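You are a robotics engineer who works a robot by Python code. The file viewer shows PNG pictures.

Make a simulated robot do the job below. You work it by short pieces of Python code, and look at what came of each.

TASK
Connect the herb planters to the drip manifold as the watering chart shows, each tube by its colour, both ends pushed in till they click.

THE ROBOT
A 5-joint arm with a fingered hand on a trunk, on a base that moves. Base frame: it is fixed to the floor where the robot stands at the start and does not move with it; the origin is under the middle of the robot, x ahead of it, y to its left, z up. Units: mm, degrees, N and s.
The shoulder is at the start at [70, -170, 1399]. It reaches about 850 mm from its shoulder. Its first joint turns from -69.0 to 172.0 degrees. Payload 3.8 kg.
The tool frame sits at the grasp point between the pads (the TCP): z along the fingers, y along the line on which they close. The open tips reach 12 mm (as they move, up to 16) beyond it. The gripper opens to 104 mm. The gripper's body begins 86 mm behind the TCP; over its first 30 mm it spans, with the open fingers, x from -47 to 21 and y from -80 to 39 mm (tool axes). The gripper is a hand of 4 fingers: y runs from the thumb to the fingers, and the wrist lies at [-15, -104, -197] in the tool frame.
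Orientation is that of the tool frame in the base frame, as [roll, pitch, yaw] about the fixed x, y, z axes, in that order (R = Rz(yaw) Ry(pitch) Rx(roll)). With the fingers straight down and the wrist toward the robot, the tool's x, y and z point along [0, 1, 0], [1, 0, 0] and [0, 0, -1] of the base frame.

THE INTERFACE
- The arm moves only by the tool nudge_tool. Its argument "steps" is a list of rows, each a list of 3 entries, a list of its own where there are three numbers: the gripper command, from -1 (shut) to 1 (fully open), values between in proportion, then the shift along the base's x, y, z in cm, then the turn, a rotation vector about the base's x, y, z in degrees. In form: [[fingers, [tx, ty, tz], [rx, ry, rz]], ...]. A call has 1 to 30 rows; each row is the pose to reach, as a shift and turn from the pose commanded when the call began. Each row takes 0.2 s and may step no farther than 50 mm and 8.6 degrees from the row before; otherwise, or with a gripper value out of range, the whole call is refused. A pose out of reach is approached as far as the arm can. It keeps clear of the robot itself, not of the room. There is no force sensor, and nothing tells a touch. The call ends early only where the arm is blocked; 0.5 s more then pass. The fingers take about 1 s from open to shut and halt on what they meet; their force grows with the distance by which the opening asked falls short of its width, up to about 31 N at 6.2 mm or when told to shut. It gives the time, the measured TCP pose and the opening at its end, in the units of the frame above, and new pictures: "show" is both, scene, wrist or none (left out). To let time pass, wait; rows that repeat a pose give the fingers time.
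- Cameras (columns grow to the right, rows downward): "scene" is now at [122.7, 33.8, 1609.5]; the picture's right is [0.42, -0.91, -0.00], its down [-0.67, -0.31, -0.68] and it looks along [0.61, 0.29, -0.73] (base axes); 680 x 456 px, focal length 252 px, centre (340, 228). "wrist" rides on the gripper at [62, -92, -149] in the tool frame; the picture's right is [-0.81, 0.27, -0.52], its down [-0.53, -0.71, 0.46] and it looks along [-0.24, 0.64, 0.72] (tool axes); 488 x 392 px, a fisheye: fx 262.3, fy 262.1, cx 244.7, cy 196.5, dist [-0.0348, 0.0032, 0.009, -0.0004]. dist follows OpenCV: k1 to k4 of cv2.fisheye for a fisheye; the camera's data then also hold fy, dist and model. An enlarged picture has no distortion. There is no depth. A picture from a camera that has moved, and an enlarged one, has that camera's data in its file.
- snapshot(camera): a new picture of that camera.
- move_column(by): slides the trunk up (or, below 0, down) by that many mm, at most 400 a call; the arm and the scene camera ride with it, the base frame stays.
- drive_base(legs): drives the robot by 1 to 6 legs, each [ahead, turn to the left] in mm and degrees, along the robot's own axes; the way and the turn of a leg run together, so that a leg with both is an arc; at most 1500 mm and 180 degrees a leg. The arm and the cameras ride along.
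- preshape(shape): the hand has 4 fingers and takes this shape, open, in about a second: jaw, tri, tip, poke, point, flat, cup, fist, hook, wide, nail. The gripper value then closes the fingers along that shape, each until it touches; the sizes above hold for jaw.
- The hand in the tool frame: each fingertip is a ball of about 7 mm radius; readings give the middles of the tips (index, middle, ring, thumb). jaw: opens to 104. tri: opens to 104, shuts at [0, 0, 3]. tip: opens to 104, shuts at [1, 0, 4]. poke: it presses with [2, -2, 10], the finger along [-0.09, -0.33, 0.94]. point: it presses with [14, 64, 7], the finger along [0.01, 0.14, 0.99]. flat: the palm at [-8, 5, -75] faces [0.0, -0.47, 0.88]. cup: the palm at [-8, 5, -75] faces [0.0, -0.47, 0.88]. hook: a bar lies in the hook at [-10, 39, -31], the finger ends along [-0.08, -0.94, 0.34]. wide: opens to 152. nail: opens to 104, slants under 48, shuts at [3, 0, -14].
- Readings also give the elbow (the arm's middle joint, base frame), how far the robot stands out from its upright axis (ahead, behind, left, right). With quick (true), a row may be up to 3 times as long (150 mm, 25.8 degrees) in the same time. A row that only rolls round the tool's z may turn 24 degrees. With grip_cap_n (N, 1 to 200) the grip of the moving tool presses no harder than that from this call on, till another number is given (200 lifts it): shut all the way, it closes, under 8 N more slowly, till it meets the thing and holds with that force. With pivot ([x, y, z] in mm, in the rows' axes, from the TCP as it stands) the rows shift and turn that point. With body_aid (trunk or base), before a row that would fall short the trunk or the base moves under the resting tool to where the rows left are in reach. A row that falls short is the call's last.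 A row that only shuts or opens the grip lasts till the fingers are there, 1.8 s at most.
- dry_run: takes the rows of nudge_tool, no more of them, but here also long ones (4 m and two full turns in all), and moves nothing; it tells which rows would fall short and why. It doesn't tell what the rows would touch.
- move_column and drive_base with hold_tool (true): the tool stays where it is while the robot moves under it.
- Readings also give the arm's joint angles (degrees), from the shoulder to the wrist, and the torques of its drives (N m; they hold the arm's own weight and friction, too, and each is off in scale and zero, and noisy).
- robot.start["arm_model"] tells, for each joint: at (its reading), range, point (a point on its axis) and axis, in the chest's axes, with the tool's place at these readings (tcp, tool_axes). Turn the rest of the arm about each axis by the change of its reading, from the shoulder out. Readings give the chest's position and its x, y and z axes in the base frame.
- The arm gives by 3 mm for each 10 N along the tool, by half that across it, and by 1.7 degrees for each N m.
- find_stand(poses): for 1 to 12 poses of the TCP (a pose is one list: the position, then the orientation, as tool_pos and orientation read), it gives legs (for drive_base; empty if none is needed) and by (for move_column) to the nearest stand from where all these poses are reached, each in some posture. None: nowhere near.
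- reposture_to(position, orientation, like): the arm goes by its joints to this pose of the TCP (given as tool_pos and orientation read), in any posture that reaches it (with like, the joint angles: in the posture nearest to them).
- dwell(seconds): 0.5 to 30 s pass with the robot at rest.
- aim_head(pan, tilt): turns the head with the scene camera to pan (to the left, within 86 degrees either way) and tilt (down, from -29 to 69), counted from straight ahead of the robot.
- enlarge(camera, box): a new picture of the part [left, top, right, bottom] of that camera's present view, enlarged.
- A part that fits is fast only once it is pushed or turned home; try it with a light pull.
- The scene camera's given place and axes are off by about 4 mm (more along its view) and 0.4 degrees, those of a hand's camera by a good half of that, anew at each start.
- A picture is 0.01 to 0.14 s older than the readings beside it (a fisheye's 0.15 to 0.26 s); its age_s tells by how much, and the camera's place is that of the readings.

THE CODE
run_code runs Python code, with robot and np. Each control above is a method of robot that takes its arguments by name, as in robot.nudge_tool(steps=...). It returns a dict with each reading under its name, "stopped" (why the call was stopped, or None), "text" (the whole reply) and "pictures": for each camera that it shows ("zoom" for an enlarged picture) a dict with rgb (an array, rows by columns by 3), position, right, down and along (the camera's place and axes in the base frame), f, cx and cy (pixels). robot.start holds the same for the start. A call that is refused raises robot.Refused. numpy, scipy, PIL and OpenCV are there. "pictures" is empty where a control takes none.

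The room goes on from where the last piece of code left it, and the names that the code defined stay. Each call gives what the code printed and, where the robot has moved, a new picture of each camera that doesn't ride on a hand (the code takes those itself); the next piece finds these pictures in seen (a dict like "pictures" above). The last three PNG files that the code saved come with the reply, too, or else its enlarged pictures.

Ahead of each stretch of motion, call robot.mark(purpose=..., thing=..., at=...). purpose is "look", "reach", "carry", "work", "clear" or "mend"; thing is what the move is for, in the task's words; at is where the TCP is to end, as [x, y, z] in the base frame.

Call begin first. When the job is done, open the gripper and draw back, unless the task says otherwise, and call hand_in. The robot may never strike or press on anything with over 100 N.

Request:
begin()

```text
The code runs in /workdir/runs/start0.
time_s: 0.0
tool_pos: [528.5, -157.0, 1152.2]
orientation: [179.9, 0.3, 89.8]
width: 103.5
shape: jaw
fingertips: [[5.5, 58.6, 3.3], [-11.3, 58.6, 4.3], [-28.4, 59.1, -0.9], [-0.3, -59.0, 2.3]]
joint angles: [29.0, 0.4, 0.0, 122.4, 0.0, -114.3, 0.0]
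joint torques: [12.54, 0.31, 0.02, 3.77, -0.01, 0.76, 0.04]
elbow: [260.8, -174.2, 1115.7]
trunk travel left (down, up): [-851.0, 89.0]
robot x, y, heading: [-0.7, 3.0, 0.1]
stands out: [603.0, 272.0, 309.0, 309.0]
chest position: [0.3, -0.4, 1398.3]
chest axes: [[1.0, 0.0, -0.0001], [0.0, 1.0, 0.0001], [0.0001, -0.0001, 1.0]]
head pan, tilt: [25.1, 47.3]
at 0 s; pictures: scene
```

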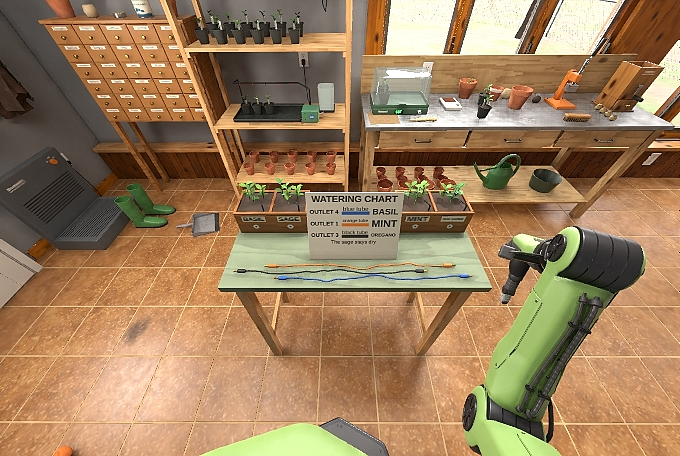

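```python
print(robot.start.keys())
print(robot.start['arm_model'])
for k,v in robot.start['pictures']['scene'].items():
    if k!='rgb': print(k,v)
r=robot.enlarge(camera='scene',box=[210,160,500,310])
r=robot.enlarge(camera='scene',box=[220,170,360,290])
r=robot.enlarge(camera='scene',box=[350,170,490,290])
print(r['text'])
```

```text
dict_keys(['stopped', 'text', 'time_s', 'tool_pos', 'orientation', 'width', 'shape', 'fingertips', 'joint angles', 'joint torques', 'elbow', 'trunk travel left (down, up)', 'robot x, y, heading', 'stands out', 'chest position', 'chest axes', 'head pan, tilt', 'pictures', 'arm_model'])
{'at': [28.99, 0.38, 0.0, 122.35, 0.0, -114.34, 0.03], 'range': [[-66.0, 170.0], [-23.0, 147.0], [0.0, 0.0], [2.0, 144.0], [0.0, 0.0], [-115.0, 115.0], [-172.0, 172.0]], 'point': [[69.9, -100.2, 0.1], [69.9, -169.4, 0.1], [119.3, -170.1, -89.0], [260.4, -171.7, -282.5], [329.9, -171.5, -217.1], [422.4, -170.8, -48.0], [455.5, -171.2, -91.9]], 'axis': [[0.0, -1.0, 0.0001], [-0.8747, -0.0001, -0.4847], [0.0, 0.0, 0.0], [-0.0032, -1.0, 0.0059], [0.0, 0.0, 0.0], [-0.0032, -1.0, 0.0059], [0.6019, -0.0067, -0.7986]], 'slides': [False, False, False, False, False, False, False], 'tcp': [526.9, -157.3, -245.3], 'tool_axes': [[0.0037, 1.0, -0.0056], [1.0, -0.0037, 0.0001], [0.0001, -0.0056, -1.0]]}
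position [ 122.7   33.8 1609.5]
right [ 4.238e-01 -9.057e-01 -1.000e-04]
down [-0.6657 -0.3114 -0.6781]
along [ 0.6142  0.2875 -0.7349]
f 252.0
cx 340.0
cy 228.0
age_s 0.088
3.80 times; it has an f, cx and cy of its own
at 0 s; pictures: 002_zoom.png, 003_zoom.png, 004_zoom.png
```

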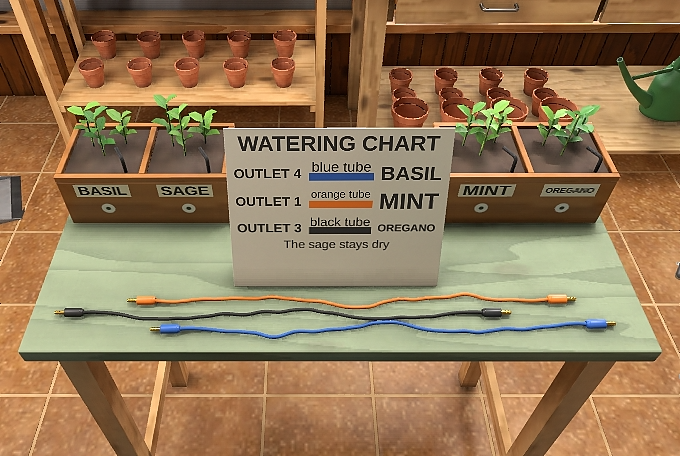

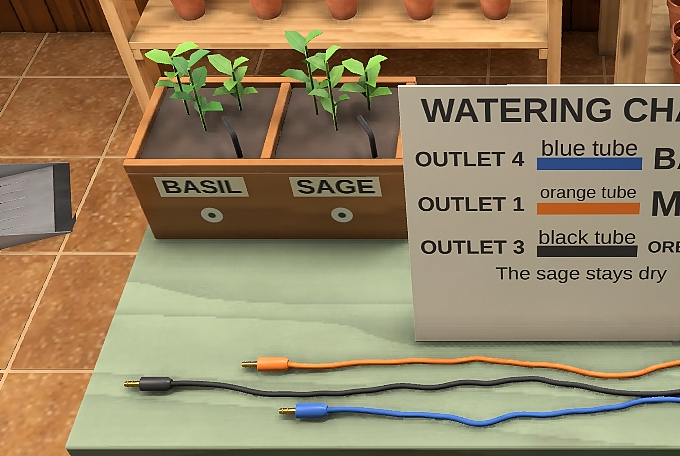

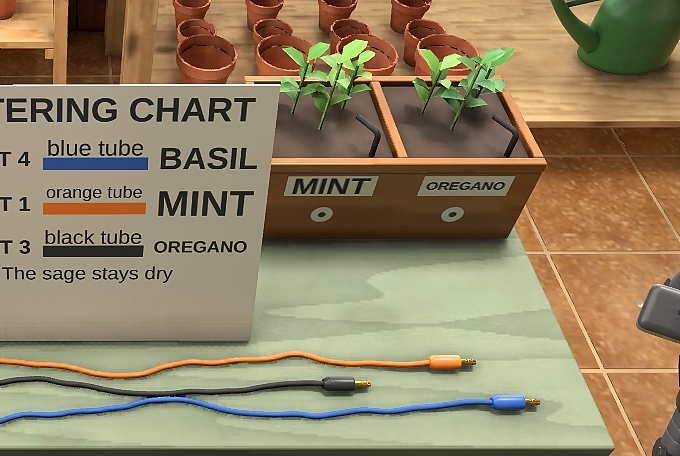

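```python
import numpy as np, cv2
from PIL import Image
from scipy.spatial.transform import Rotation as Rot
np.set_printoptions(precision=1,suppress=True)
def ray(p,u,v):
    if p.get('model') or p.get('dist') is not None:
        K=np.array([[p['f'],0,p['cx']],[0,p.get('fy',p['f']),p['cy']],[0,0,1.]])
        q=cv2.fisheye.undistortPoints(np.array([[[u,v]]],float),K,np.array(p['dist'],float))[0,0]
        x,y=q
    else:
        x=(u-p['cx'])/p['f']; y=(v-p['cy'])/p['f']
    d=np.array(p['right'])*x+np.array(p['down'])*y+np.array(p['along'])
    return np.array(p['position'],float),d/np.linalg.norm(d)
def onz(p,u,v,z):
    o,d=ray(p,u,v); return o+d*(z-o[2])/d[2]
S0=robot.start['pictures']['scene']
for n,(u,v) in dict(l=(277,355),r=(420,354)).items(): print(n,onz(S0,u,v,0))
for z in (700,750,800,850):
  print(z,[onz(S0,u,v,z) for u,v in [(218,288),(491,288),(239,233),(466,233)]])
r=robot.enlarge(camera='scene',box=[200,220,510,370])
r=robot.enlarge(camera='scene',box=[295,175,415,275])
r=robot.snapshot(camera='wrist')
print(r['pictures']['wrist'].keys())
Image.fromarray(r['pictures']['wrist']['rgb']).save('w.png')
```

```text
l [381.  567.5   0. ]
r [ 746.  -199.6    0. ]
700 [array([376.9, 695.2, 700. ]), array([ 842.7, -300.4,  700. ]), array([646.7, 816.9, 700. ]), array([1110.6, -174.7,  700. ])]
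750 [array([362.9, 658.9, 750. ]), array([ 803.1, -282. ,  750. ]), array([617.9, 773.9, 750. ]), array([1056.3, -163.2,  750. ])]
800 [array([349. , 622.5, 800. ]), array([ 763.5, -263.6,  800. ]), array([589.1, 730.8, 800. ]), array([1002. , -151.7,  800. ])]
850 [array([335. , 586.1, 850. ]), array([ 724. , -245.2,  850. ]), array([560.3, 687.8, 850. ]), array([ 947.6, -140.3,  850. ])]
dict_keys(['position', 'right', 'down', 'along', 'f', 'cx', 'cy', 'fy', 'dist', 'model', 'age_s', 'rgb'])
at 0 s; pictures: w.png
```

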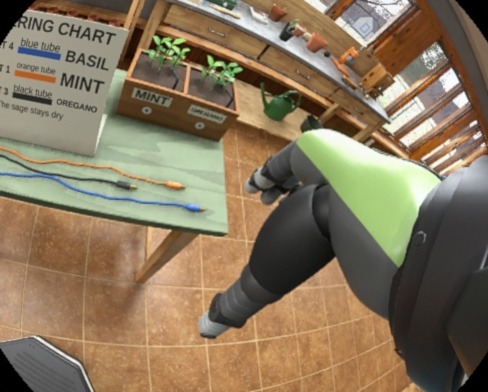

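```python
W0=r['pictures']['wrist']
def save(p,name,scale=1):
    im=Image.fromarray(p['rgb'] if isinstance(p,dict) else p)
    if scale!=1: im=im.resize((int(im.width*scale),int(im.height*scale)),Image.LANCZOS)
    im.save(name)
def zoom(cam,box,name=None):
    p=robot.enlarge(camera=cam,box=[int(b) for b in box])['pictures']['zoom']
    if name: save(p,name)
    return p
Z1=zoom('scene',[380,190,500,300],'a.png')
Z2=zoom('wrist',[60,60,260,260],'b.png')
Z3=zoom('scene',[295,175,415,275],'c.png')
```

```text
at 0 s; pictures: a.png, b.png, c.png
```

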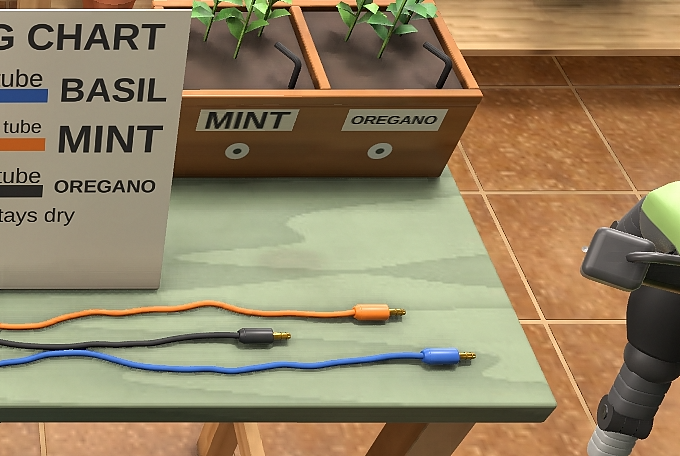

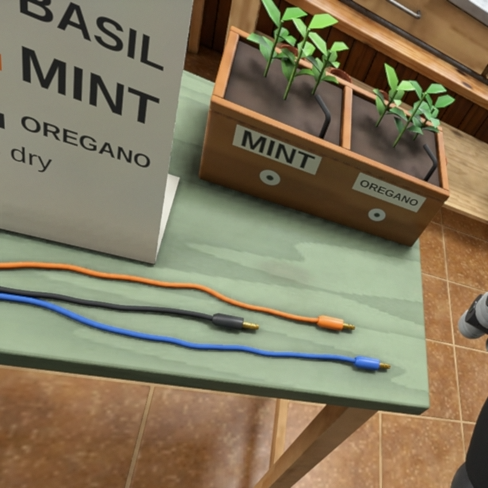

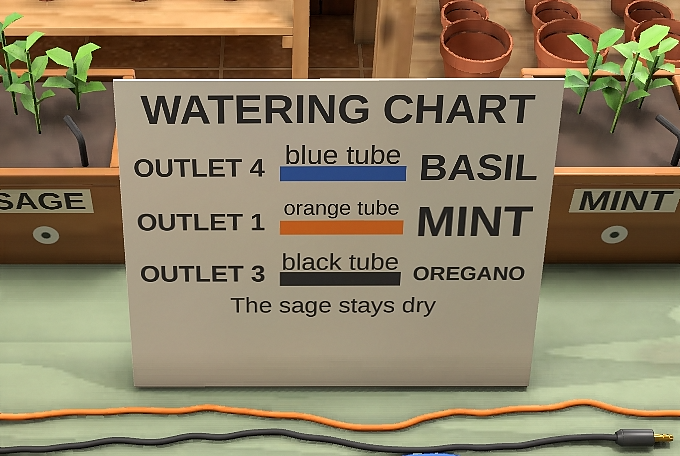

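```python
def tri(*obs):
    A=np.zeros((3,3));b=np.zeros(3);rs=[]
    for p,u,v in obs:
        o,d=ray(p,u,v);M=np.eye(3)-np.outer(d,d);A+=M;b+=M@o;rs.append((o,M))
    x=np.linalg.solve(A,b)
    return x,[round(float(np.linalg.norm(M@(x-o))),1) for o,M in rs]
def proj(p,X):
    X=np.array(X,float)-np.array(p['position'])
    c=np.array([X@np.array(p['right']),X@np.array(p['down']),X@np.array(p['along'])])
    if p.get('dist') is not None:
        K=np.array([[p['f'],0,p['cx']],[0,p.get('fy',p['f']),p['cy']],[0,0,1.]])
        return cv2.fisheye.projectPoints(c.reshape(1,1,3),np.zeros(3),np.zeros(3),K,np.array(p['dist'],float))[0][0,0]
    return np.array([p['cx']+p['f']*c[0]/c[2],p['cy']+p['f']*c[1]/c[2]])
for n,a,b in [('tablecorner',(556,406),(429,407)),('mint',(237,151),(270,177.5)),('oreg',(379.5,151),(377,214.5)),('orange',(372,312),(331,323)),('black',(257,335),(228,322)),('blue',(441,356),(367,363)),('chartBR',(160,289),(153,264)),('planterBR',(441,177),(412,246)),('planterTR',(481,94),(449,193))]:
    print(n,tri((Z1,*a),(Z2,*b)))
```

```text
tablecorner (array([ 711.6, -240.5,  868. ]), [1.3, 1.3])
mint (array([860.7,  53. , 884.4]), [0.7, 0.7])
oreg (array([918.8, -69.4, 883.2]), [1.1, 1.1])
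orange (array([740.3, -95.7, 868.4]), [0.7, 0.7])
black (array([678.5, -12.8, 865.1]), [0.6, 0.6])
blue (array([ 711.7, -150.9,  879.4]), [0.1, 0.1])
chartBR (array([695.5,  75. , 858.3]), [0.1, 0.1])
planterBR (array([ 936.5, -131.9,  857.6]), [1.2, 1.2])
planterTR (array([ 954.8, -131.3,  952.5]), [1.0, 1.0])
at 0 s; pictures: none, as the robot has not moved
```

```python
ZT=858
ZA=zoom('scene',[210,160,500,310])
A=onz(ZA,19,351,ZT);B=onz(ZA,662,351,ZT)
print(A,B,np.linalg.norm(A-B))
vv=(A-B)/np.linalg.norm(A-B); uu=np.array([vv[1],-vv[0],0]); TH=np.degrees(np.arctan2(uu[1],uu[0])); print(TH)
O=(A+B)/2;O[2]=0
RT=np.array([uu,vv,[0,0,1]]).T
def toT(X): return RT.T@(np.array(X,float)-O)
def frT(x): return RT@np.array(x,float)+O
print('O',O,'robot',toT([0,0,0]))
for n,(u,v,z) in dict(chartBL=(234,286,ZT),chartBR=(437,286,ZT),plL=(72,222,ZT),plR=(595,222,ZT),oL=(146,300,865),oLt=(127,300,865),oR=(557,299,865),oRt=(576,299,865),kL=(74,312,865),kLt=(55,312,865),kR=(491,313,865),kRt=(511,313,865),bL=(170,329,865),bLt=(150,329,865),bR=(597,324,865),bRt=(616,324,865)).items():
    print(n,toT(onz(ZA,u,v,z)))
def onu(p,a,b,u0):
    o,d=ray(p,a,b); o=toT(o); d=RT.T@d; return o+d*(u0-o[0])/d[0]
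uc=toT(onz(ZA,234,286,ZT))[0]; up=toT(onz(ZA,72,222,ZT))[0]
print('chart top',onu(ZA,224,128,uc),onu(ZA,454,128,uc))
for n,(a,b) in dict(basil=(108,208),sage=(189,208),mint=(481,208),oreg=(562,208),plTL=(53,176),plTR=(617,176)).items(): print(n,onu(ZA,a,b,up))
print(toT(tri((Z2,181,178),(Z2,181,178.01))[0]) if 0 else toT(onz(Z2,181,178,ZT+3)), toT(onz(Z2,153,264,ZT)), toT(onz(Z2,199,178,ZT)), toT(onz(Z2,412,246,ZT)),toT(onz(Z2,183,70,ZT)))
```

```text
[334.5 581.5 858. ] [ 721.7 -246.2  858. ] 913.771276473748
25.07285371395935
O [528.1 167.6   0. ] robot [-549.4   72.     0. ]
chartBL [112.6 160.5 858. ]
chartBR [ 112.6 -154.2  858. ]
plL [245.5 447.2 858. ]
plR [ 245.5 -443.4  858. ]
oL [ 81.9 289.9 865. ]
oLt [ 81.9 318.6 865. ]
oR [  83.7 -329.7  865. ]
oRt [  83.7 -358.4  865. ]
kL [ 60.6 392.8 865. ]
kLt [ 60.6 420.9 865. ]
kR [  58.9 -224.9  865. ]
kRt [  58.9 -254.5  865. ]
bL [ 31.7 246.  865. ]
bLt [ 31.7 275.  865. ]
bR [  40.1 -375.4  865. ]
bRt [  40.1 -403.1  865. ]
chart top [ 112.6  144.5 1171.2] [ 112.6 -122.5 1171.2]
basil [245.5 377.3 892.9]
sage [245.5 242.9 892.9]
mint [ 245.5 -241.7  892.9]
oreg [ 245.5 -376.1  892.9]
plTL [245.5 445.5 966.4]
plTR [ 245.5 -438.8  966.4]
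[ 230.8 -158.6  861. ] [ 112.4 -154.8  858. ] [ 242.  -174.7  858. ] [ 241.  -443.1  858. ] [ 413.8 -130.6  858. ]
at 0 s; pictures: 011_zoom.png
```

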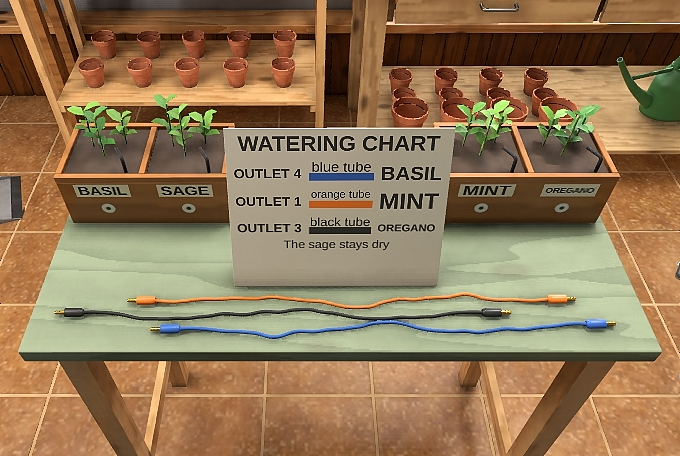

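```python
from scipy.optimize import least_squares
AM=robot.start['arm_model']
JI=[0,1,3,5,6]
q0=np.array(AM['at'])[JI]; QR=np.array(AM['range'])[JI]
JP=np.array(AM['point'])[JI]; JA=np.array(AM['axis'])[JI]; JA/=np.linalg.norm(JA,axis=1)[:,None]
TCP0=np.array(AM['tcp']); TR0=np.array(AM['tool_axes']).T
TR0=Rot.from_matrix(TR0).as_matrix()
def rodr(a,t):
    K=np.array([[0,-a[2],a[1]],[a[2],0,-a[0]],[-a[1],a[0],0]]);return np.eye(3)+np.sin(t)*K+(1-np.cos(t))*K@K
def fkc(q,full=False):
    R=np.eye(3);t=np.zeros(3);pts=[]
    for i in range(5):
        pts.append(R@JP[i]+t)
        Ri=rodr(JA[i],np.radians(q[i]-q0[i])); t=t+R@(JP[i]-Ri@JP[i]); R=R@Ri
    if full: return R@TCP0+t,R@TR0,pts
    return R@TCP0+t,R@TR0
def Rz(a): return rodr(np.array([0,0,1.]),np.radians(a))
def Ry(a): return rodr(np.array([0,1.,0]),np.radians(a))
def Rx(a): return rodr(np.array([1.,0,0]),np.radians(a))
def rpy(o): return Rot.from_euler('xyz',o,degrees=True).as_matrix()
def torpy(R): return Rot.from_matrix(R).as_euler('xyz',degrees=True)
st=robot.start
print(fkc(np.array(st['joint angles'])[JI],True))
ZB=zoom('wrist',[60,0,200,140],'b.png')
ZC=zoom('scene',[250,380,420,456],'c.png')
for z in (200,300,400): print(onz(S0,340,418,z),onz(S0,383,445,z))
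```

```text
(array([ 527. , -157.5, -244.9]), array([[ 0.,  1.,  0.],
       [ 1., -0., -0.],
       [-0.,  0., -1.]]), [array([  69.9, -100.2,    0.1]), array([  69.9, -169.4,    0.1]), array([ 260.4, -171.8, -282.5]), array([ 422.2, -170.9,  -47.8]), array([ 455.4, -171.3,  -91.6])])
[249.7  93.4 200. ] [ 243.8 -110.7  200. ]
[240.7  89.2 300. ] [ 235.2 -100.4  300. ]
[231.7  85.  400. ] [226.6 -90.2 400. ]
at 0 s; pictures: b.png, c.png
```

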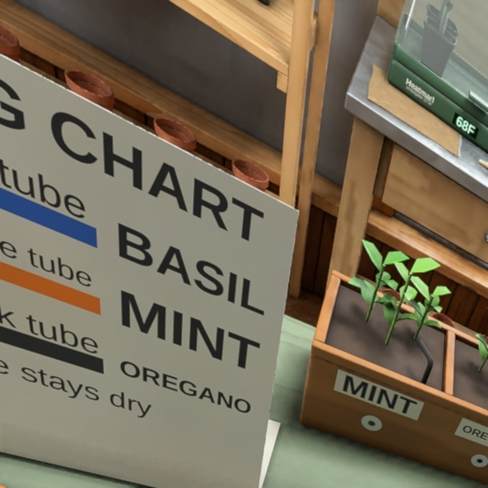

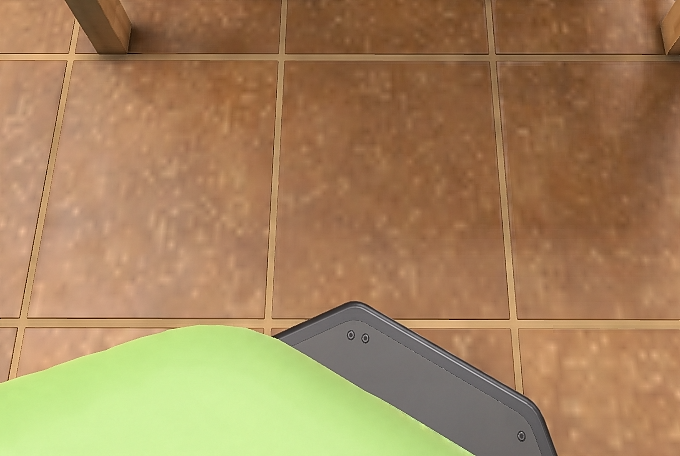

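```python
x,e=tri((Z3,564,80),(ZB,298,210));print(toT(x),e)
ZD=zoom('scene',[425,250,485,290],'a.png')
ZE=zoom('wrist',[110,170,215,230],'b.png')
print(ZD['f'],ZE['f'],ZE['rgb'].shape)
```

```text
[ 210.1 -155.6 1090.4] [0.3, 0.3]
2856.0 1060.2 (488, 488, 3)
at 0 s; pictures: a.png, b.png
```

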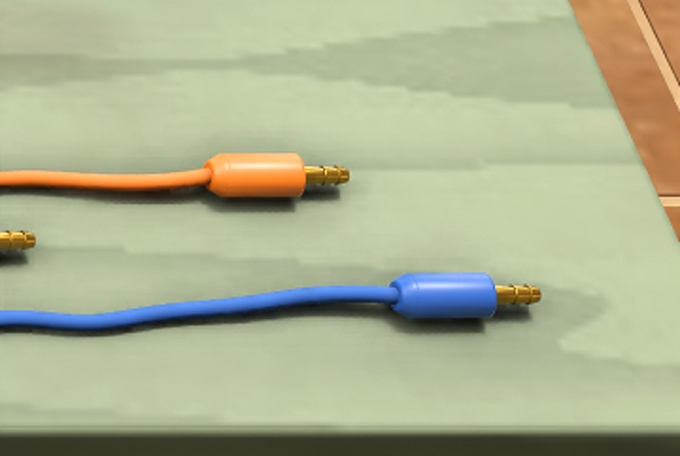

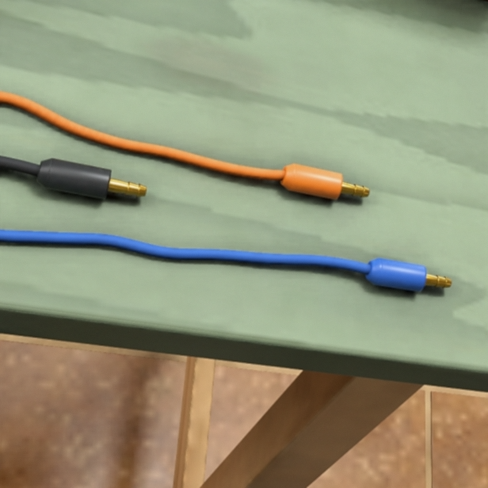

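```python
robot.mark(purpose='look',thing='drip manifold behind the watering chart',at=[float(x) for x in frT([226,-140,1152])])
r=robot.drive_base(legs=[[255,25.0]])
print(r['text'])
def state(r):
    global LAST
    LAST=r
    p=np.array(r['tool_pos']);R=rpy(r['orientation'])
    b=r['robot x, y, heading']
    print('stopped',r['stopped'],'| TCP(T)',toT(p),'rpy(T)',torpy(RT.T@R),'w',r['width'],'| base',toT([b[0],b[1],0])[:2],round(b[2]-TH,1),'chestz',r['chest position'][2],'q',np.array(r['joint angles'])[JI],'t',r['time_s'])
state(r)
W1=robot.snapshot(camera='wrist')['pictures']['wrist'];save(W1,'w.png',2)
```

```text
time_s: 2.0
tool_pos: [790.7, 133.4, 1154.7]
orientation: [179.8, 0.3, 114.8]
width: 103.9
shape: jaw
fingertips: [[5.5, 58.6, 3.3], [-11.3, 58.6, 4.3], [-28.4, 59.1, -0.9], [-0.3, -59.0, 2.3]]
joint angles: [29.0, 0.5, 0.0, 122.3, 0.0, -114.4, 0.0]
joint torques: [12.4, 0.3, 0.02, 3.77, 0.04, 0.88, 0.14]
elbow: [554.6, 8.4, 1115.7]
trunk travel left (down, up): [-851.0, 89.0]
robot x, y, heading: [248.4, 55.1, 25.4]
stands out: [601.0, 272.0, 309.0, 309.0]
chest position: [246.1, 52.9, 1398.6]
chest axes: [[0.9057, 0.424, 0.002], [-0.424, 0.9057, 0.0006], [-0.0015, -0.0013, 1.0]]
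head pan, tilt: [25.1, 47.3]
stopped None | TCP(T) [ 223.4 -142.3 1154.7] rpy(T) [179.8   0.3  89.7] w 103.9 | base [-301.    16.6] 0.3 chestz 1398.6 q [  29.     0.5  122.3 -114.4    0. ] t 2.0
at 2 s; pictures: scene, w.png
```

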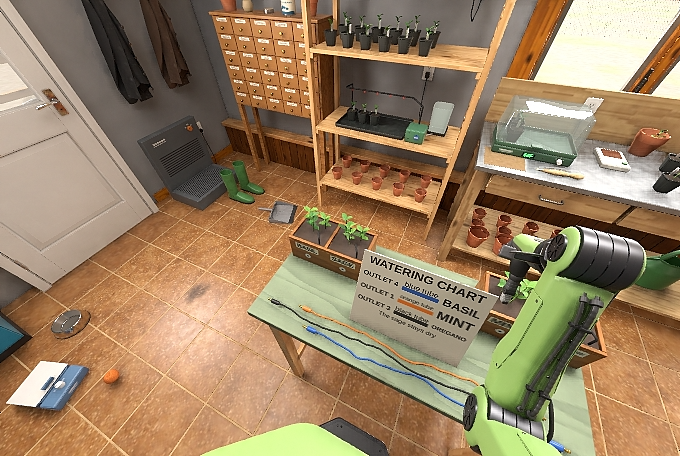

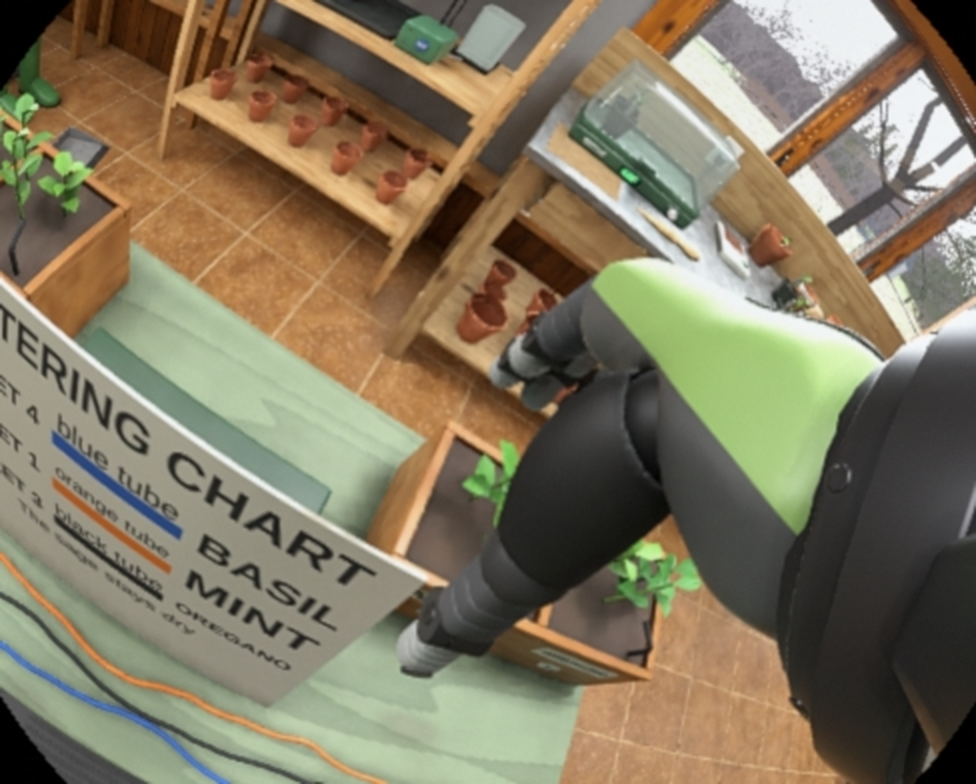

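```python
def chest(r=None):
    r=r or LAST
    return np.array(r['chest position']),Rot.from_matrix(np.array(r['chest axes']).T).as_matrix()
def curT(r=None):
    r=r or LAST
    return toT(r['tool_pos']),RT.T@rpy(r['orientation'])
def curq(r=None): return np.array((r or LAST)['joint angles'])[JI]
def chestT(r=None):
    c,C=chest(r); return toT(c),RT.T@C
def fkT(q,ch=None,full=False):
    c,C=ch or chestT()
    o=fkc(q,full)
    if full: return C@o[0]+c,C@o[1],[C@p+c for p in o[2]]
    return C@o[0]+c,C@o[1]
def rv(R): return np.degrees(Rot.from_matrix(R).as_rotvec())
def ikT(p,R,qs=None,ch=None,w=(1,1,1)):
    # exact position, orientation as near as may be (weights about tool axes)
    qs=curq() if qs is None else qs
    ch=ch or chestT()
    def f(q):
        P,Q=fkT(q,ch); return np.r_[(P-p)*10,rv(R.T@Q)*np.array(w)]
    s=least_squares(f,np.clip(qs,QR[:,0]+.01,QR[:,1]-.01),bounds=(QR[:,0],QR[:,1]))
    return s.x,s.fun[:3]/10,s.fun[3:]/np.maximum(np.array(w),1e-9)
def rows_from(poses,grips,start=None):
    p0,R0=start or curT()
    rows=[]
    for i,(p,R) in enumerate(poses):
        g=grips[i] if hasattr(grips,'__len__') else grips
        rows.append([float(g),[float(x) for x in RT@(p-p0)/10],[float(x) for x in RT@rv(R@R0.T)]])
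    return rows
def ease(n):
    s=np.arange(1,n+1)/n
    return 0.5*s+0.5*(3*s**2-2*s**3)
def jpath(q1,qa=None,mm=35,deg=6.5,nmin=2):
    qa=curq() if qa is None else qa
    for n in range(nmin,200):
        qs=[qa+(q1-qa)*s for s in ease(n)]
        ps=[fkT(qa)]+[fkT(q) for q in qs]
        if max(np.linalg.norm(a[0]-b[0]) for a,b in zip(ps,ps[1:]))<=mm and max(np.linalg.norm(rv(a[1]@b[1].T)) for a,b in zip(ps,ps[1:]))<=deg: return ps[1:]
RDOWN=np.array([[0,1,0],[1,0,0],[0,0,-1.]]).T
print(fkT(curq())[0],curT()[0])
for z in (900,920,940): print(toT(onz(W1,99/2,328/2,z)),toT(onz(W1,330/2,490/2,z)))
q,e1,e2=ikT(np.array([330,-130,1160.]),Ry(12)@RDOWN);print(q,e1,e2)
ps=jpath(q);rows=rows_from(ps,1,fkT(curq()));print(len(rows))
print(robot.dry_run(steps=rows)['text'])
```

```text
[ 223.3 -142.4 1154. ] [ 223.4 -142.3 1154.7]
[306.7 132.1 900. ] [ 304.5 -118.9  900. ]
[298.  121.5 920. ] [ 295.9 -117.   920. ]
[289.3 111.  940. ] [ 287.3 -115.   940. ]
[  49.3   -0.8   84.1 -108.6    0.4] [ 0. -0.  0.] [ 0.   0.6 -0.4]
4
every row is in reach
fingertips at the last pose, as now bent (base frame): [[932.0, 221.0, 1144.0], [940.0, 206.0, 1143.0], [948.0, 191.0, 1146.0], [831.0, 167.0, 1169.0]]
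at 2 s; pictures: scene
```

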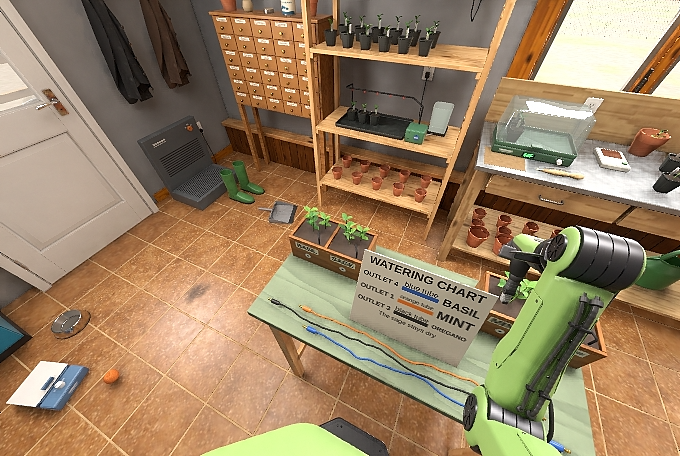

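```python
q,e1,e2=ikT(np.array([283,-138,1160.]),Ry(10)@RDOWN);print(q,e1,e2)
ps=jpath(q);rows=rows_from(ps,1,fkT(curq()))
robot.mark(purpose='look',thing='drip manifold behind the watering chart',at=[float(x) for x in frT(ps[-1][0])])
r=robot.nudge_tool(steps=rows);state(r)
W2=robot.snapshot(camera='wrist')['pictures']['wrist'];save(W2,'w.png',2)
c=proj(W2,frT([260,0,900]));print(c)
Z4=zoom('wrist',[max(0,c[0]-100),c[1]-100,c[0]+100,c[1]+100],'a.png')
```

```text
[  42.2   -0.1   99.7 -114.9    0. ] [ 0. -0. -0.] [ 0.   0.1 -0. ]
stopped None | TCP(T) [ 285.6 -137.5 1158.1] rpy(T) [-169.6   -0.2   89.9] w 103.9 | base [-301.    16.6] 0.3 chestz 1397.7 q [  42.3   -0.1   99.4 -115.1    0.2] t 2.9
[ 89.7 239. ]
at 3 s; pictures: scene, w.png, a.png
```

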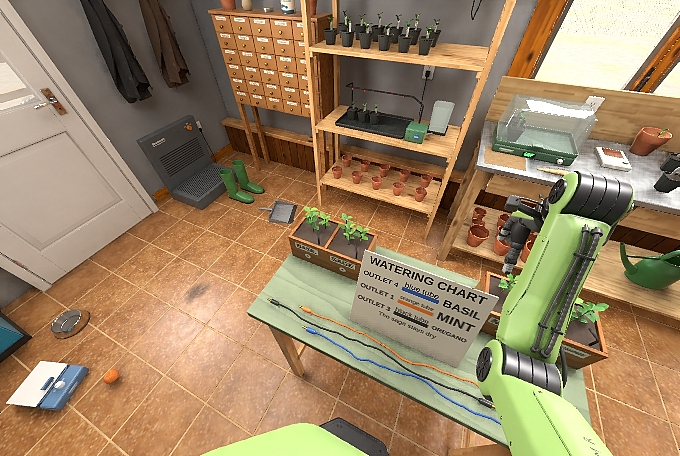

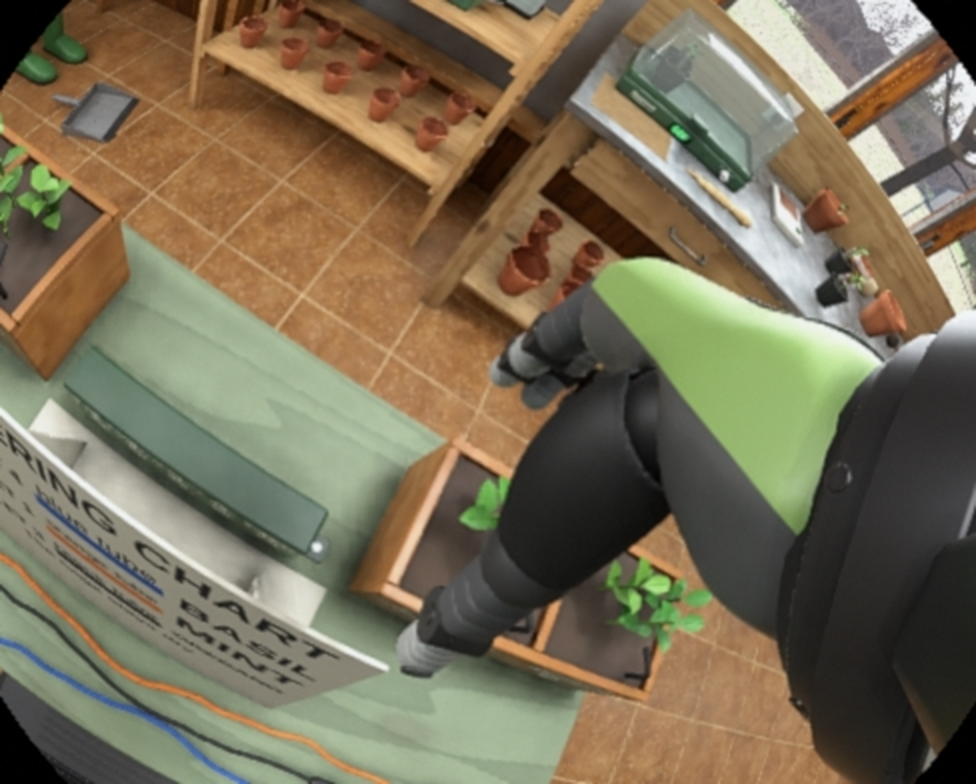

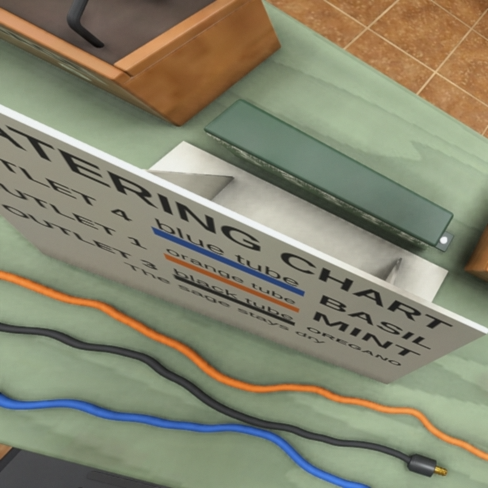

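```python
Z5=zoom('wrist',[5,165,105,265],'a.png')
Z6=zoom('wrist',[85,220,195,330],'b.png')
for n,a,b in [('mBL',(99/2,328/2),(96/2,347/2)),('mBR',(330/2,490/2),(328/2,512/2))]:
    x,e=tri((W1,*a),(W2,*b));print(n,toT(x),e)
for n,(a,b,z) in dict(footL=(184,141,861),footR=(447,271,861),plLfoot=(179,125,858),mFL=(205,128,930),mBL=(241,99,930),mFR=(437,241,930),mBR=(453,214,930)).items(): print(n,toT(onz(Z4,a,b,z)))
print(toT(W2['position']))
```

```text
mBL [306.4 130.2 900.6] [1.4, 1.4]
mBR [ 300.1 -117.7  910. ] [0.3, 0.3]
footL [248.9 156.5 861. ]
footR [ 246.  -151.4  861. ]
plLfoot [260.6 172.8 858. ]
mFL [262.  118.8 930. ]
mBL [299.3 117.8 930. ]
mFR [ 264.5 -114.9  930. ]
mBR [ 297.3 -115.2  930. ]
[ 222.4  -76.6 1322.7]
at 3 s; pictures: a.png, b.png
```

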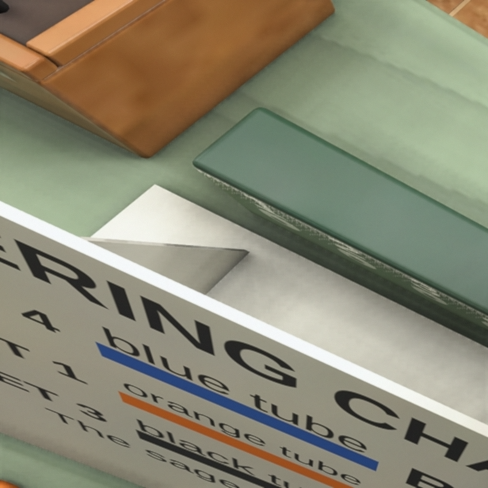

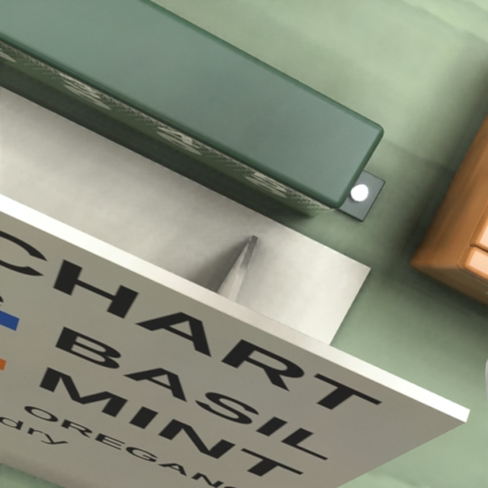

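```python
Z7=zoom('scene',[240,230,380,350],'a.png')
Z8=zoom('scene',[340,240,510,400],'b.png')
W2b=robot.snapshot(camera='wrist')['pictures']['wrist']
print(np.abs(W2b['rgb'].astype(int)-W2['rgb']).mean(), W2b['position'],W2['position'])
ZL=zoom('wrist',[200,260,340,392],'c.png')
```

```text
3.7957876798260286 [ 762.   192.5 1322.7] [ 762.   192.5 1322.7]
at 3 s; pictures: a.png, b.png, c.png
```

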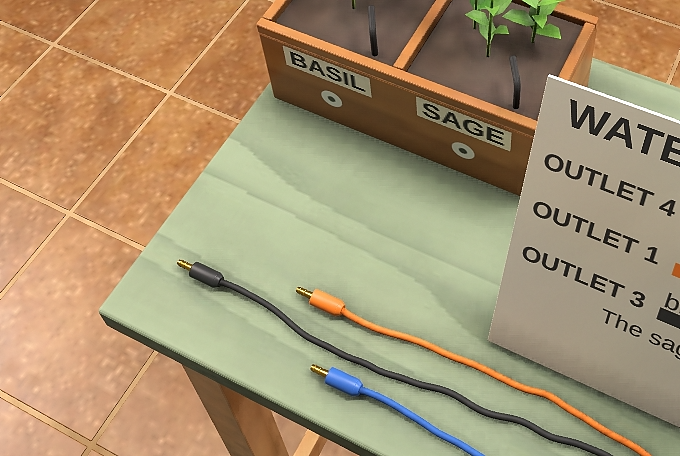

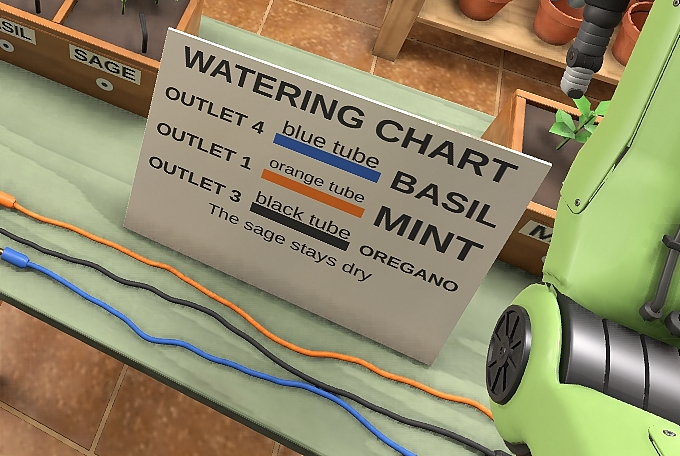

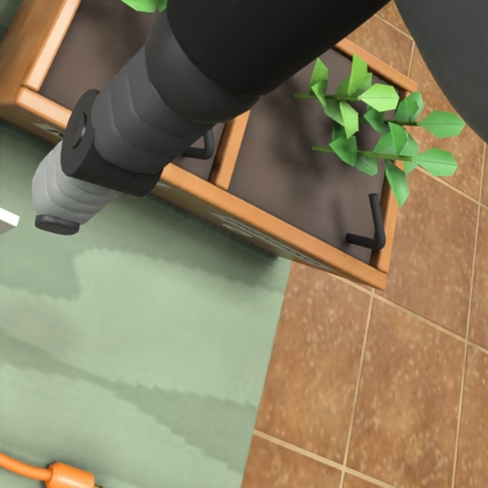

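```python
OBS={}
def add(name,*obs):
    OBS.setdefault(name,[]).extend(obs)
for p in (S0,ZA,Z1,Z3,ZD,Z7,Z8): p['cam']='s'
for p in (W0,W1,W2,Z2,ZB,ZE,Z4,Z5,Z6,ZL): p['cam']='w'
print(Z4.keys(),Z4['right'],W2['right'],Z7['right'],Z7['cx'])
add('basil',(ZA,108.5,208),(Z7,331,99))
add('sage',(Z3,45,235),(Z7,463,150),(Z8,104,84))
add('mint',(Z1,237,151),(Z3,614,235),(Z2,270,177.5),(ZB,371.5,423))
add('oreg',(Z1,379.5,151),(Z2,377,214.5))
add('cTL',(Z3,113,79),(Z7,549,76),(Z8,169,28))
add('cTR',(Z3,564,80),(ZB,298,210),(Z8,552,164),(Z6,466,418),(W1,212,287))
add('cBL',(Z3,134,386),(Z7,488,341),(Z8,123,226))
add('cBR',(Z3,528,386),(Z1,160,289),(Z2,153,264),(Z8,430,366),(Z4,387,383))
add('pTR',(Z1,481,94),(Z2,449,193),(ZL,386,288))
add('tFL',(ZA,19,351),(Z7,100,312))
add('tFR',(Z1,556,406),(Z2,429,407))
add('kR',(ZD,36,240),(ZE,147,191),(Z4,447,472))
add('oR',(ZD,350,175),(ZE,370,191))
add('bR',(ZD,542,294),(ZE,452,282))
add('footR',(Z2,181,178),(ZB,280,421),(Z6,371,268))
add('plRL',(Z2,199,178),(Z6,411,263))
for n,o in OBS.items():
    x,e=tri(*o);print(n,toT(x),e)
```

```text
dict_keys(['position', 'right', 'down', 'along', 'f', 'cx', 'cy', 'age_s', 'rgb', 'cam']) [ 0.7 -0.6  0.5] [ 0.7 -0.6  0.5] [ 0.8 -0.6 -0. ] 454.0
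basil [261.  384.1 876.3] [0.1, 0.1]
sage [265.  249.4 871.6] [0.4, 0.5, 0.2]
mint [ 252.4 -244.6  884.5] [0.9, 0.4, 0.6, 0.7]
oreg [ 253.4 -380.2  883.2] [1.1, 1.1]
cTL [ 215.6  162.9 1087.1] [0.6, 0.5, 0.3]
cTR [ 212.  -156.  1089.8] [0.5, 1.0, 3.5, 1.1, 2.7]
cBL [125.3 162.3 840.6] [0.7, 0.9, 0.5]
cBR [ 120.8 -156.1  847.8] [0.6, 1.8, 2.5, 2.7, 2.2]
pTR [ 257.4 -450.3  955. ] [0.6, 1.4, 0.8]
tFL [ 10.4 466.3 839.4] [0.6, 0.6]
tFR [  -6.8 -447.4  868. ] [1.3, 1.3]
kR [  69.  -259.4  850.3] [2.0, 1.5, 0.7]
oR [  78.7 -355.2  872.1] [0.0, 0.0]
bR [  30.3 -393.1  882. ] [0.5, 0.5]
footR [ 247.7 -155.9  845. ] [1.6, 1.4, 0.4]
plRL [ 258.4 -174.1  841.6] [0.3, 0.3]
at 3 s; pictures: none, as the robot has not moved
```

```python
CAL={'s':np.zeros(6),'w':np.zeros(6)}
TCW=np.array([62,-92,-149.])
def frame(p): 
    M=np.array([p['right'],p['down'],p['along']],float).T
    u_,_,vt=np.linalg.svd(M);return u_@vt
def cor(p,cal=None):
    cal=cal or CAL
    c=cal[p['cam']]
    M=frame(p); B=p.get('B'); B=M if B is None else B
    q=dict(p); D=B@Rot.from_rotvec(np.radians(c[3:])).as_matrix()@B.T
    M2=D@M
    q['position']=np.array(p['position'])+B@c[:3]; q['right'],q['down'],q['along']=M2.T
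    return q
for p,b in [(Z2,W0),(ZB,W0),(ZE,W0),(Z4,W2),(Z5,W2),(Z6,W2),(ZL,W2)]:
    p['B']=frame(b); print(np.round(rv(frame(p)@frame(b).T),1),end=' ')
def bundle(OBS,plane=(),extra=None,sig=1.0):
    names=list(OBS); X0=np.array([tri(*[(cor(p),a,b) for p,a,b in OBS[n]])[0] for n in names])
    def f(x):
        cal={'s':x[:6],'w':x[6:12]};X=x[13:].reshape(-1,3);res=[x[:3]/np.array([3,3,5]),x[3:6]/0.35,x[6:9]/np.array([1.6,1.6,2.8]),x[9:12]/0.2]
        cache={}
        for n,P in zip(names,X):
            for p,a,b in OBS[n]:
                if id(p) not in cache: cache[id(p)]=cor(p,cal)
                o,d=ray(cache[id(p)],a,b); w=P-o; e=np.cross(d,w)
                res.append(e/np.hypot(0.6,np.linalg.norm(w)/p['f']*sig))
            if n in plane: res.append([(P[2]-x[12]-plane[n])/0.7])
        if extra: res.append(extra(dict(zip(names,X))))
        return np.concatenate(res)
    s=least_squares(f,np.r_[CAL['s'],CAL['w'],850,X0.ravel()],loss='soft_l1')
    CAL['s'],CAL['w']=s.x[:6],s.x[6:12]
    print('cost',s.cost,'cal',np.round(s.x[:12],2).tolist(),'ztable',s.x[12])
    return dict(zip(names,s.x[13:].reshape(-1,3)))
PL=dict(cBL=0,cBR=0,tFL=0,tFR=0,kR=7.5,oR=7.5,bR=7.5,footR=3,plRL=0)
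X=bundle(OBS,PL)
for n in X: print(n,toT(X[n]),[round(float(np.linalg.norm(proj(cor(p),X[n])-[a,b])),1) for p,a,b in OBS[n]])
```

```text
[0. 0. 0.] [0. 0. 0.] [0. 0. 0.] [0. 0. 0.] [0. 0. 0.] [0. 0. 0.] [0. 0. 0.] cost 8.488664241376721 cal [-0.62, 1.48, 1.93, 0.16, -0.03, 0.18, 0.49, -0.31, 2.11, 0.08, 0.05, -0.01] ztable 841.9266627481884
basil [258.4 383.1 882.8] [0.4, 0.3]
sage [262.1 249.4 877.6] [0.1, 0.2, 0.4]
mint [ 261.8 -246.8  875.9] [0.2, 0.3, 0.2, 0.1]
oreg [ 264.3 -385.3  872.9] [0.0, 0.1]
cTL [ 212.4  163.2 1090.9] [0.2, 0.4, 0.3]
cTR [ 214.6 -156.5 1087.5] [1.0, 0.6, 1.2, 1.3, 2.7]
cBL [125.7 164.2 842. ] [0.8, 1.1, 0.5]
cBR [ 124.5 -156.2  842.3] [0.7, 1.3, 1.4, 0.4, 1.9]
pTR [ 259.6 -451.2  953.4] [1.4, 0.3, 1.6]
tFL [ 11.5 466.9 841.9] [0.4, 0.2]
tFR [   7.1 -462.7  841.9] [0.1, 0.1]
kR [  70.6 -259.7  849.2] [0.6, 0.1, 1.8]
oR [  94.4 -365.   849.4] [0.4, 0.4]
bR [  50.1 -409.9  849.5] [0.8, 0.6]
footR [ 249.7 -156.7  844.8] [2.7, 0.6, 0.9]
plRL [ 260.5 -175.1  841.8] [0.9, 0.4]
at 3 s; pictures: none, as the robot has not moved
```

```python
ZT=841.5
def virt(p,pos_target,up,f=900,size=(800,600),name=None):
    # undistorted re-rendering of a stored picture toward a point (table frame)
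    c=cor(p);o=np.array(c['position']);a=frT(pos_target)-o;a/=np.linalg.norm(a)
    upb=RT@np.array(up,float);rt=np.cross(a,upb);rt/=np.linalg.norm(rt);dn=np.cross(a,rt)
    xs,ys=np.meshgrid(np.arange(size[0]),np.arange(size[1]))
    D=a+((xs-size[0]/2)/f)[...,None]*rt+((ys-size[1]/2)/f)[...,None]*dn
    return D,o
def projN(p,P):
    c=(P-np.array(p['position']))@np.array([p['right'],p['down'],p['along']]).T
    if p.get('dist') is not None:
        r=np.hypot(c[...,0],c[...,1]);t=np.arctan2(r,c[...,2]);k=p['dist']
        td=t*(1+k[0]*t**2+k[1]*t**4+k[2]*t**6+k[3]*t**8);s=td/np.maximum(r,1e-9)
        return np.stack([p['cx']+p['f']*c[...,0]*s,p['cy']+p['fy']*c[...,1]*s],-1)
    return np.stack([p['cx']+p['f']*c[...,0]/c[...,2],p['cy']+p['f']*c[...,1]/c[...,2]],-1)
def ortho(p,z,ur,vr,s=2,grid=50,name=None):
    us=np.arange(ur[1],ur[0],-1/s);vs=np.arange(vr[1],vr[0],-1/s)
    V,U=np.meshgrid(vs,us);P=np.stack([U,V,np.full_like(U,z)],-1)@RT.T+O
    m=projN(cor(p),P).astype(np.float32)
    im=cv2.remap(p['rgb'],m[...,0],m[...,1],cv2.INTER_CUBIC).copy()
    if grid:
        for u in range(int(np.ceil(ur[0]/grid))*grid,int(ur[1])+1,grid):
            for v in range(int(np.ceil(vr[0]/grid))*grid,int(vr[1])+1,grid):
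                cv2.drawMarker(im,(int(round((vr[1]-v)*s)),int(round((ur[1]-u)*s))),(255,0,0),cv2.MARKER_CROSS,5,1)
            cv2.putText(im,str(u),(2,int((ur[1]-u)*s)+4),0,0.4,(255,255,0),1)
        for v in range(int(np.ceil(vr[0]/grid))*grid,int(vr[1])+1,grid): cv2.putText(im,str(v),(int((vr[1]-v)*s)-12,12),0,0.4,(255,255,0),1)
    if name: save(im,name)
    return im
ortho(W2,ZT,(100,480),(-250,250),2,name='a.png');ortho(W2,907,(200,380),(-200,200),2.5,name='b.png');ortho(W1,ZT,(100,480),(-250,250),2,name='c.png');
```

```text
at 3 s; pictures: a.png, b.png, c.png
```

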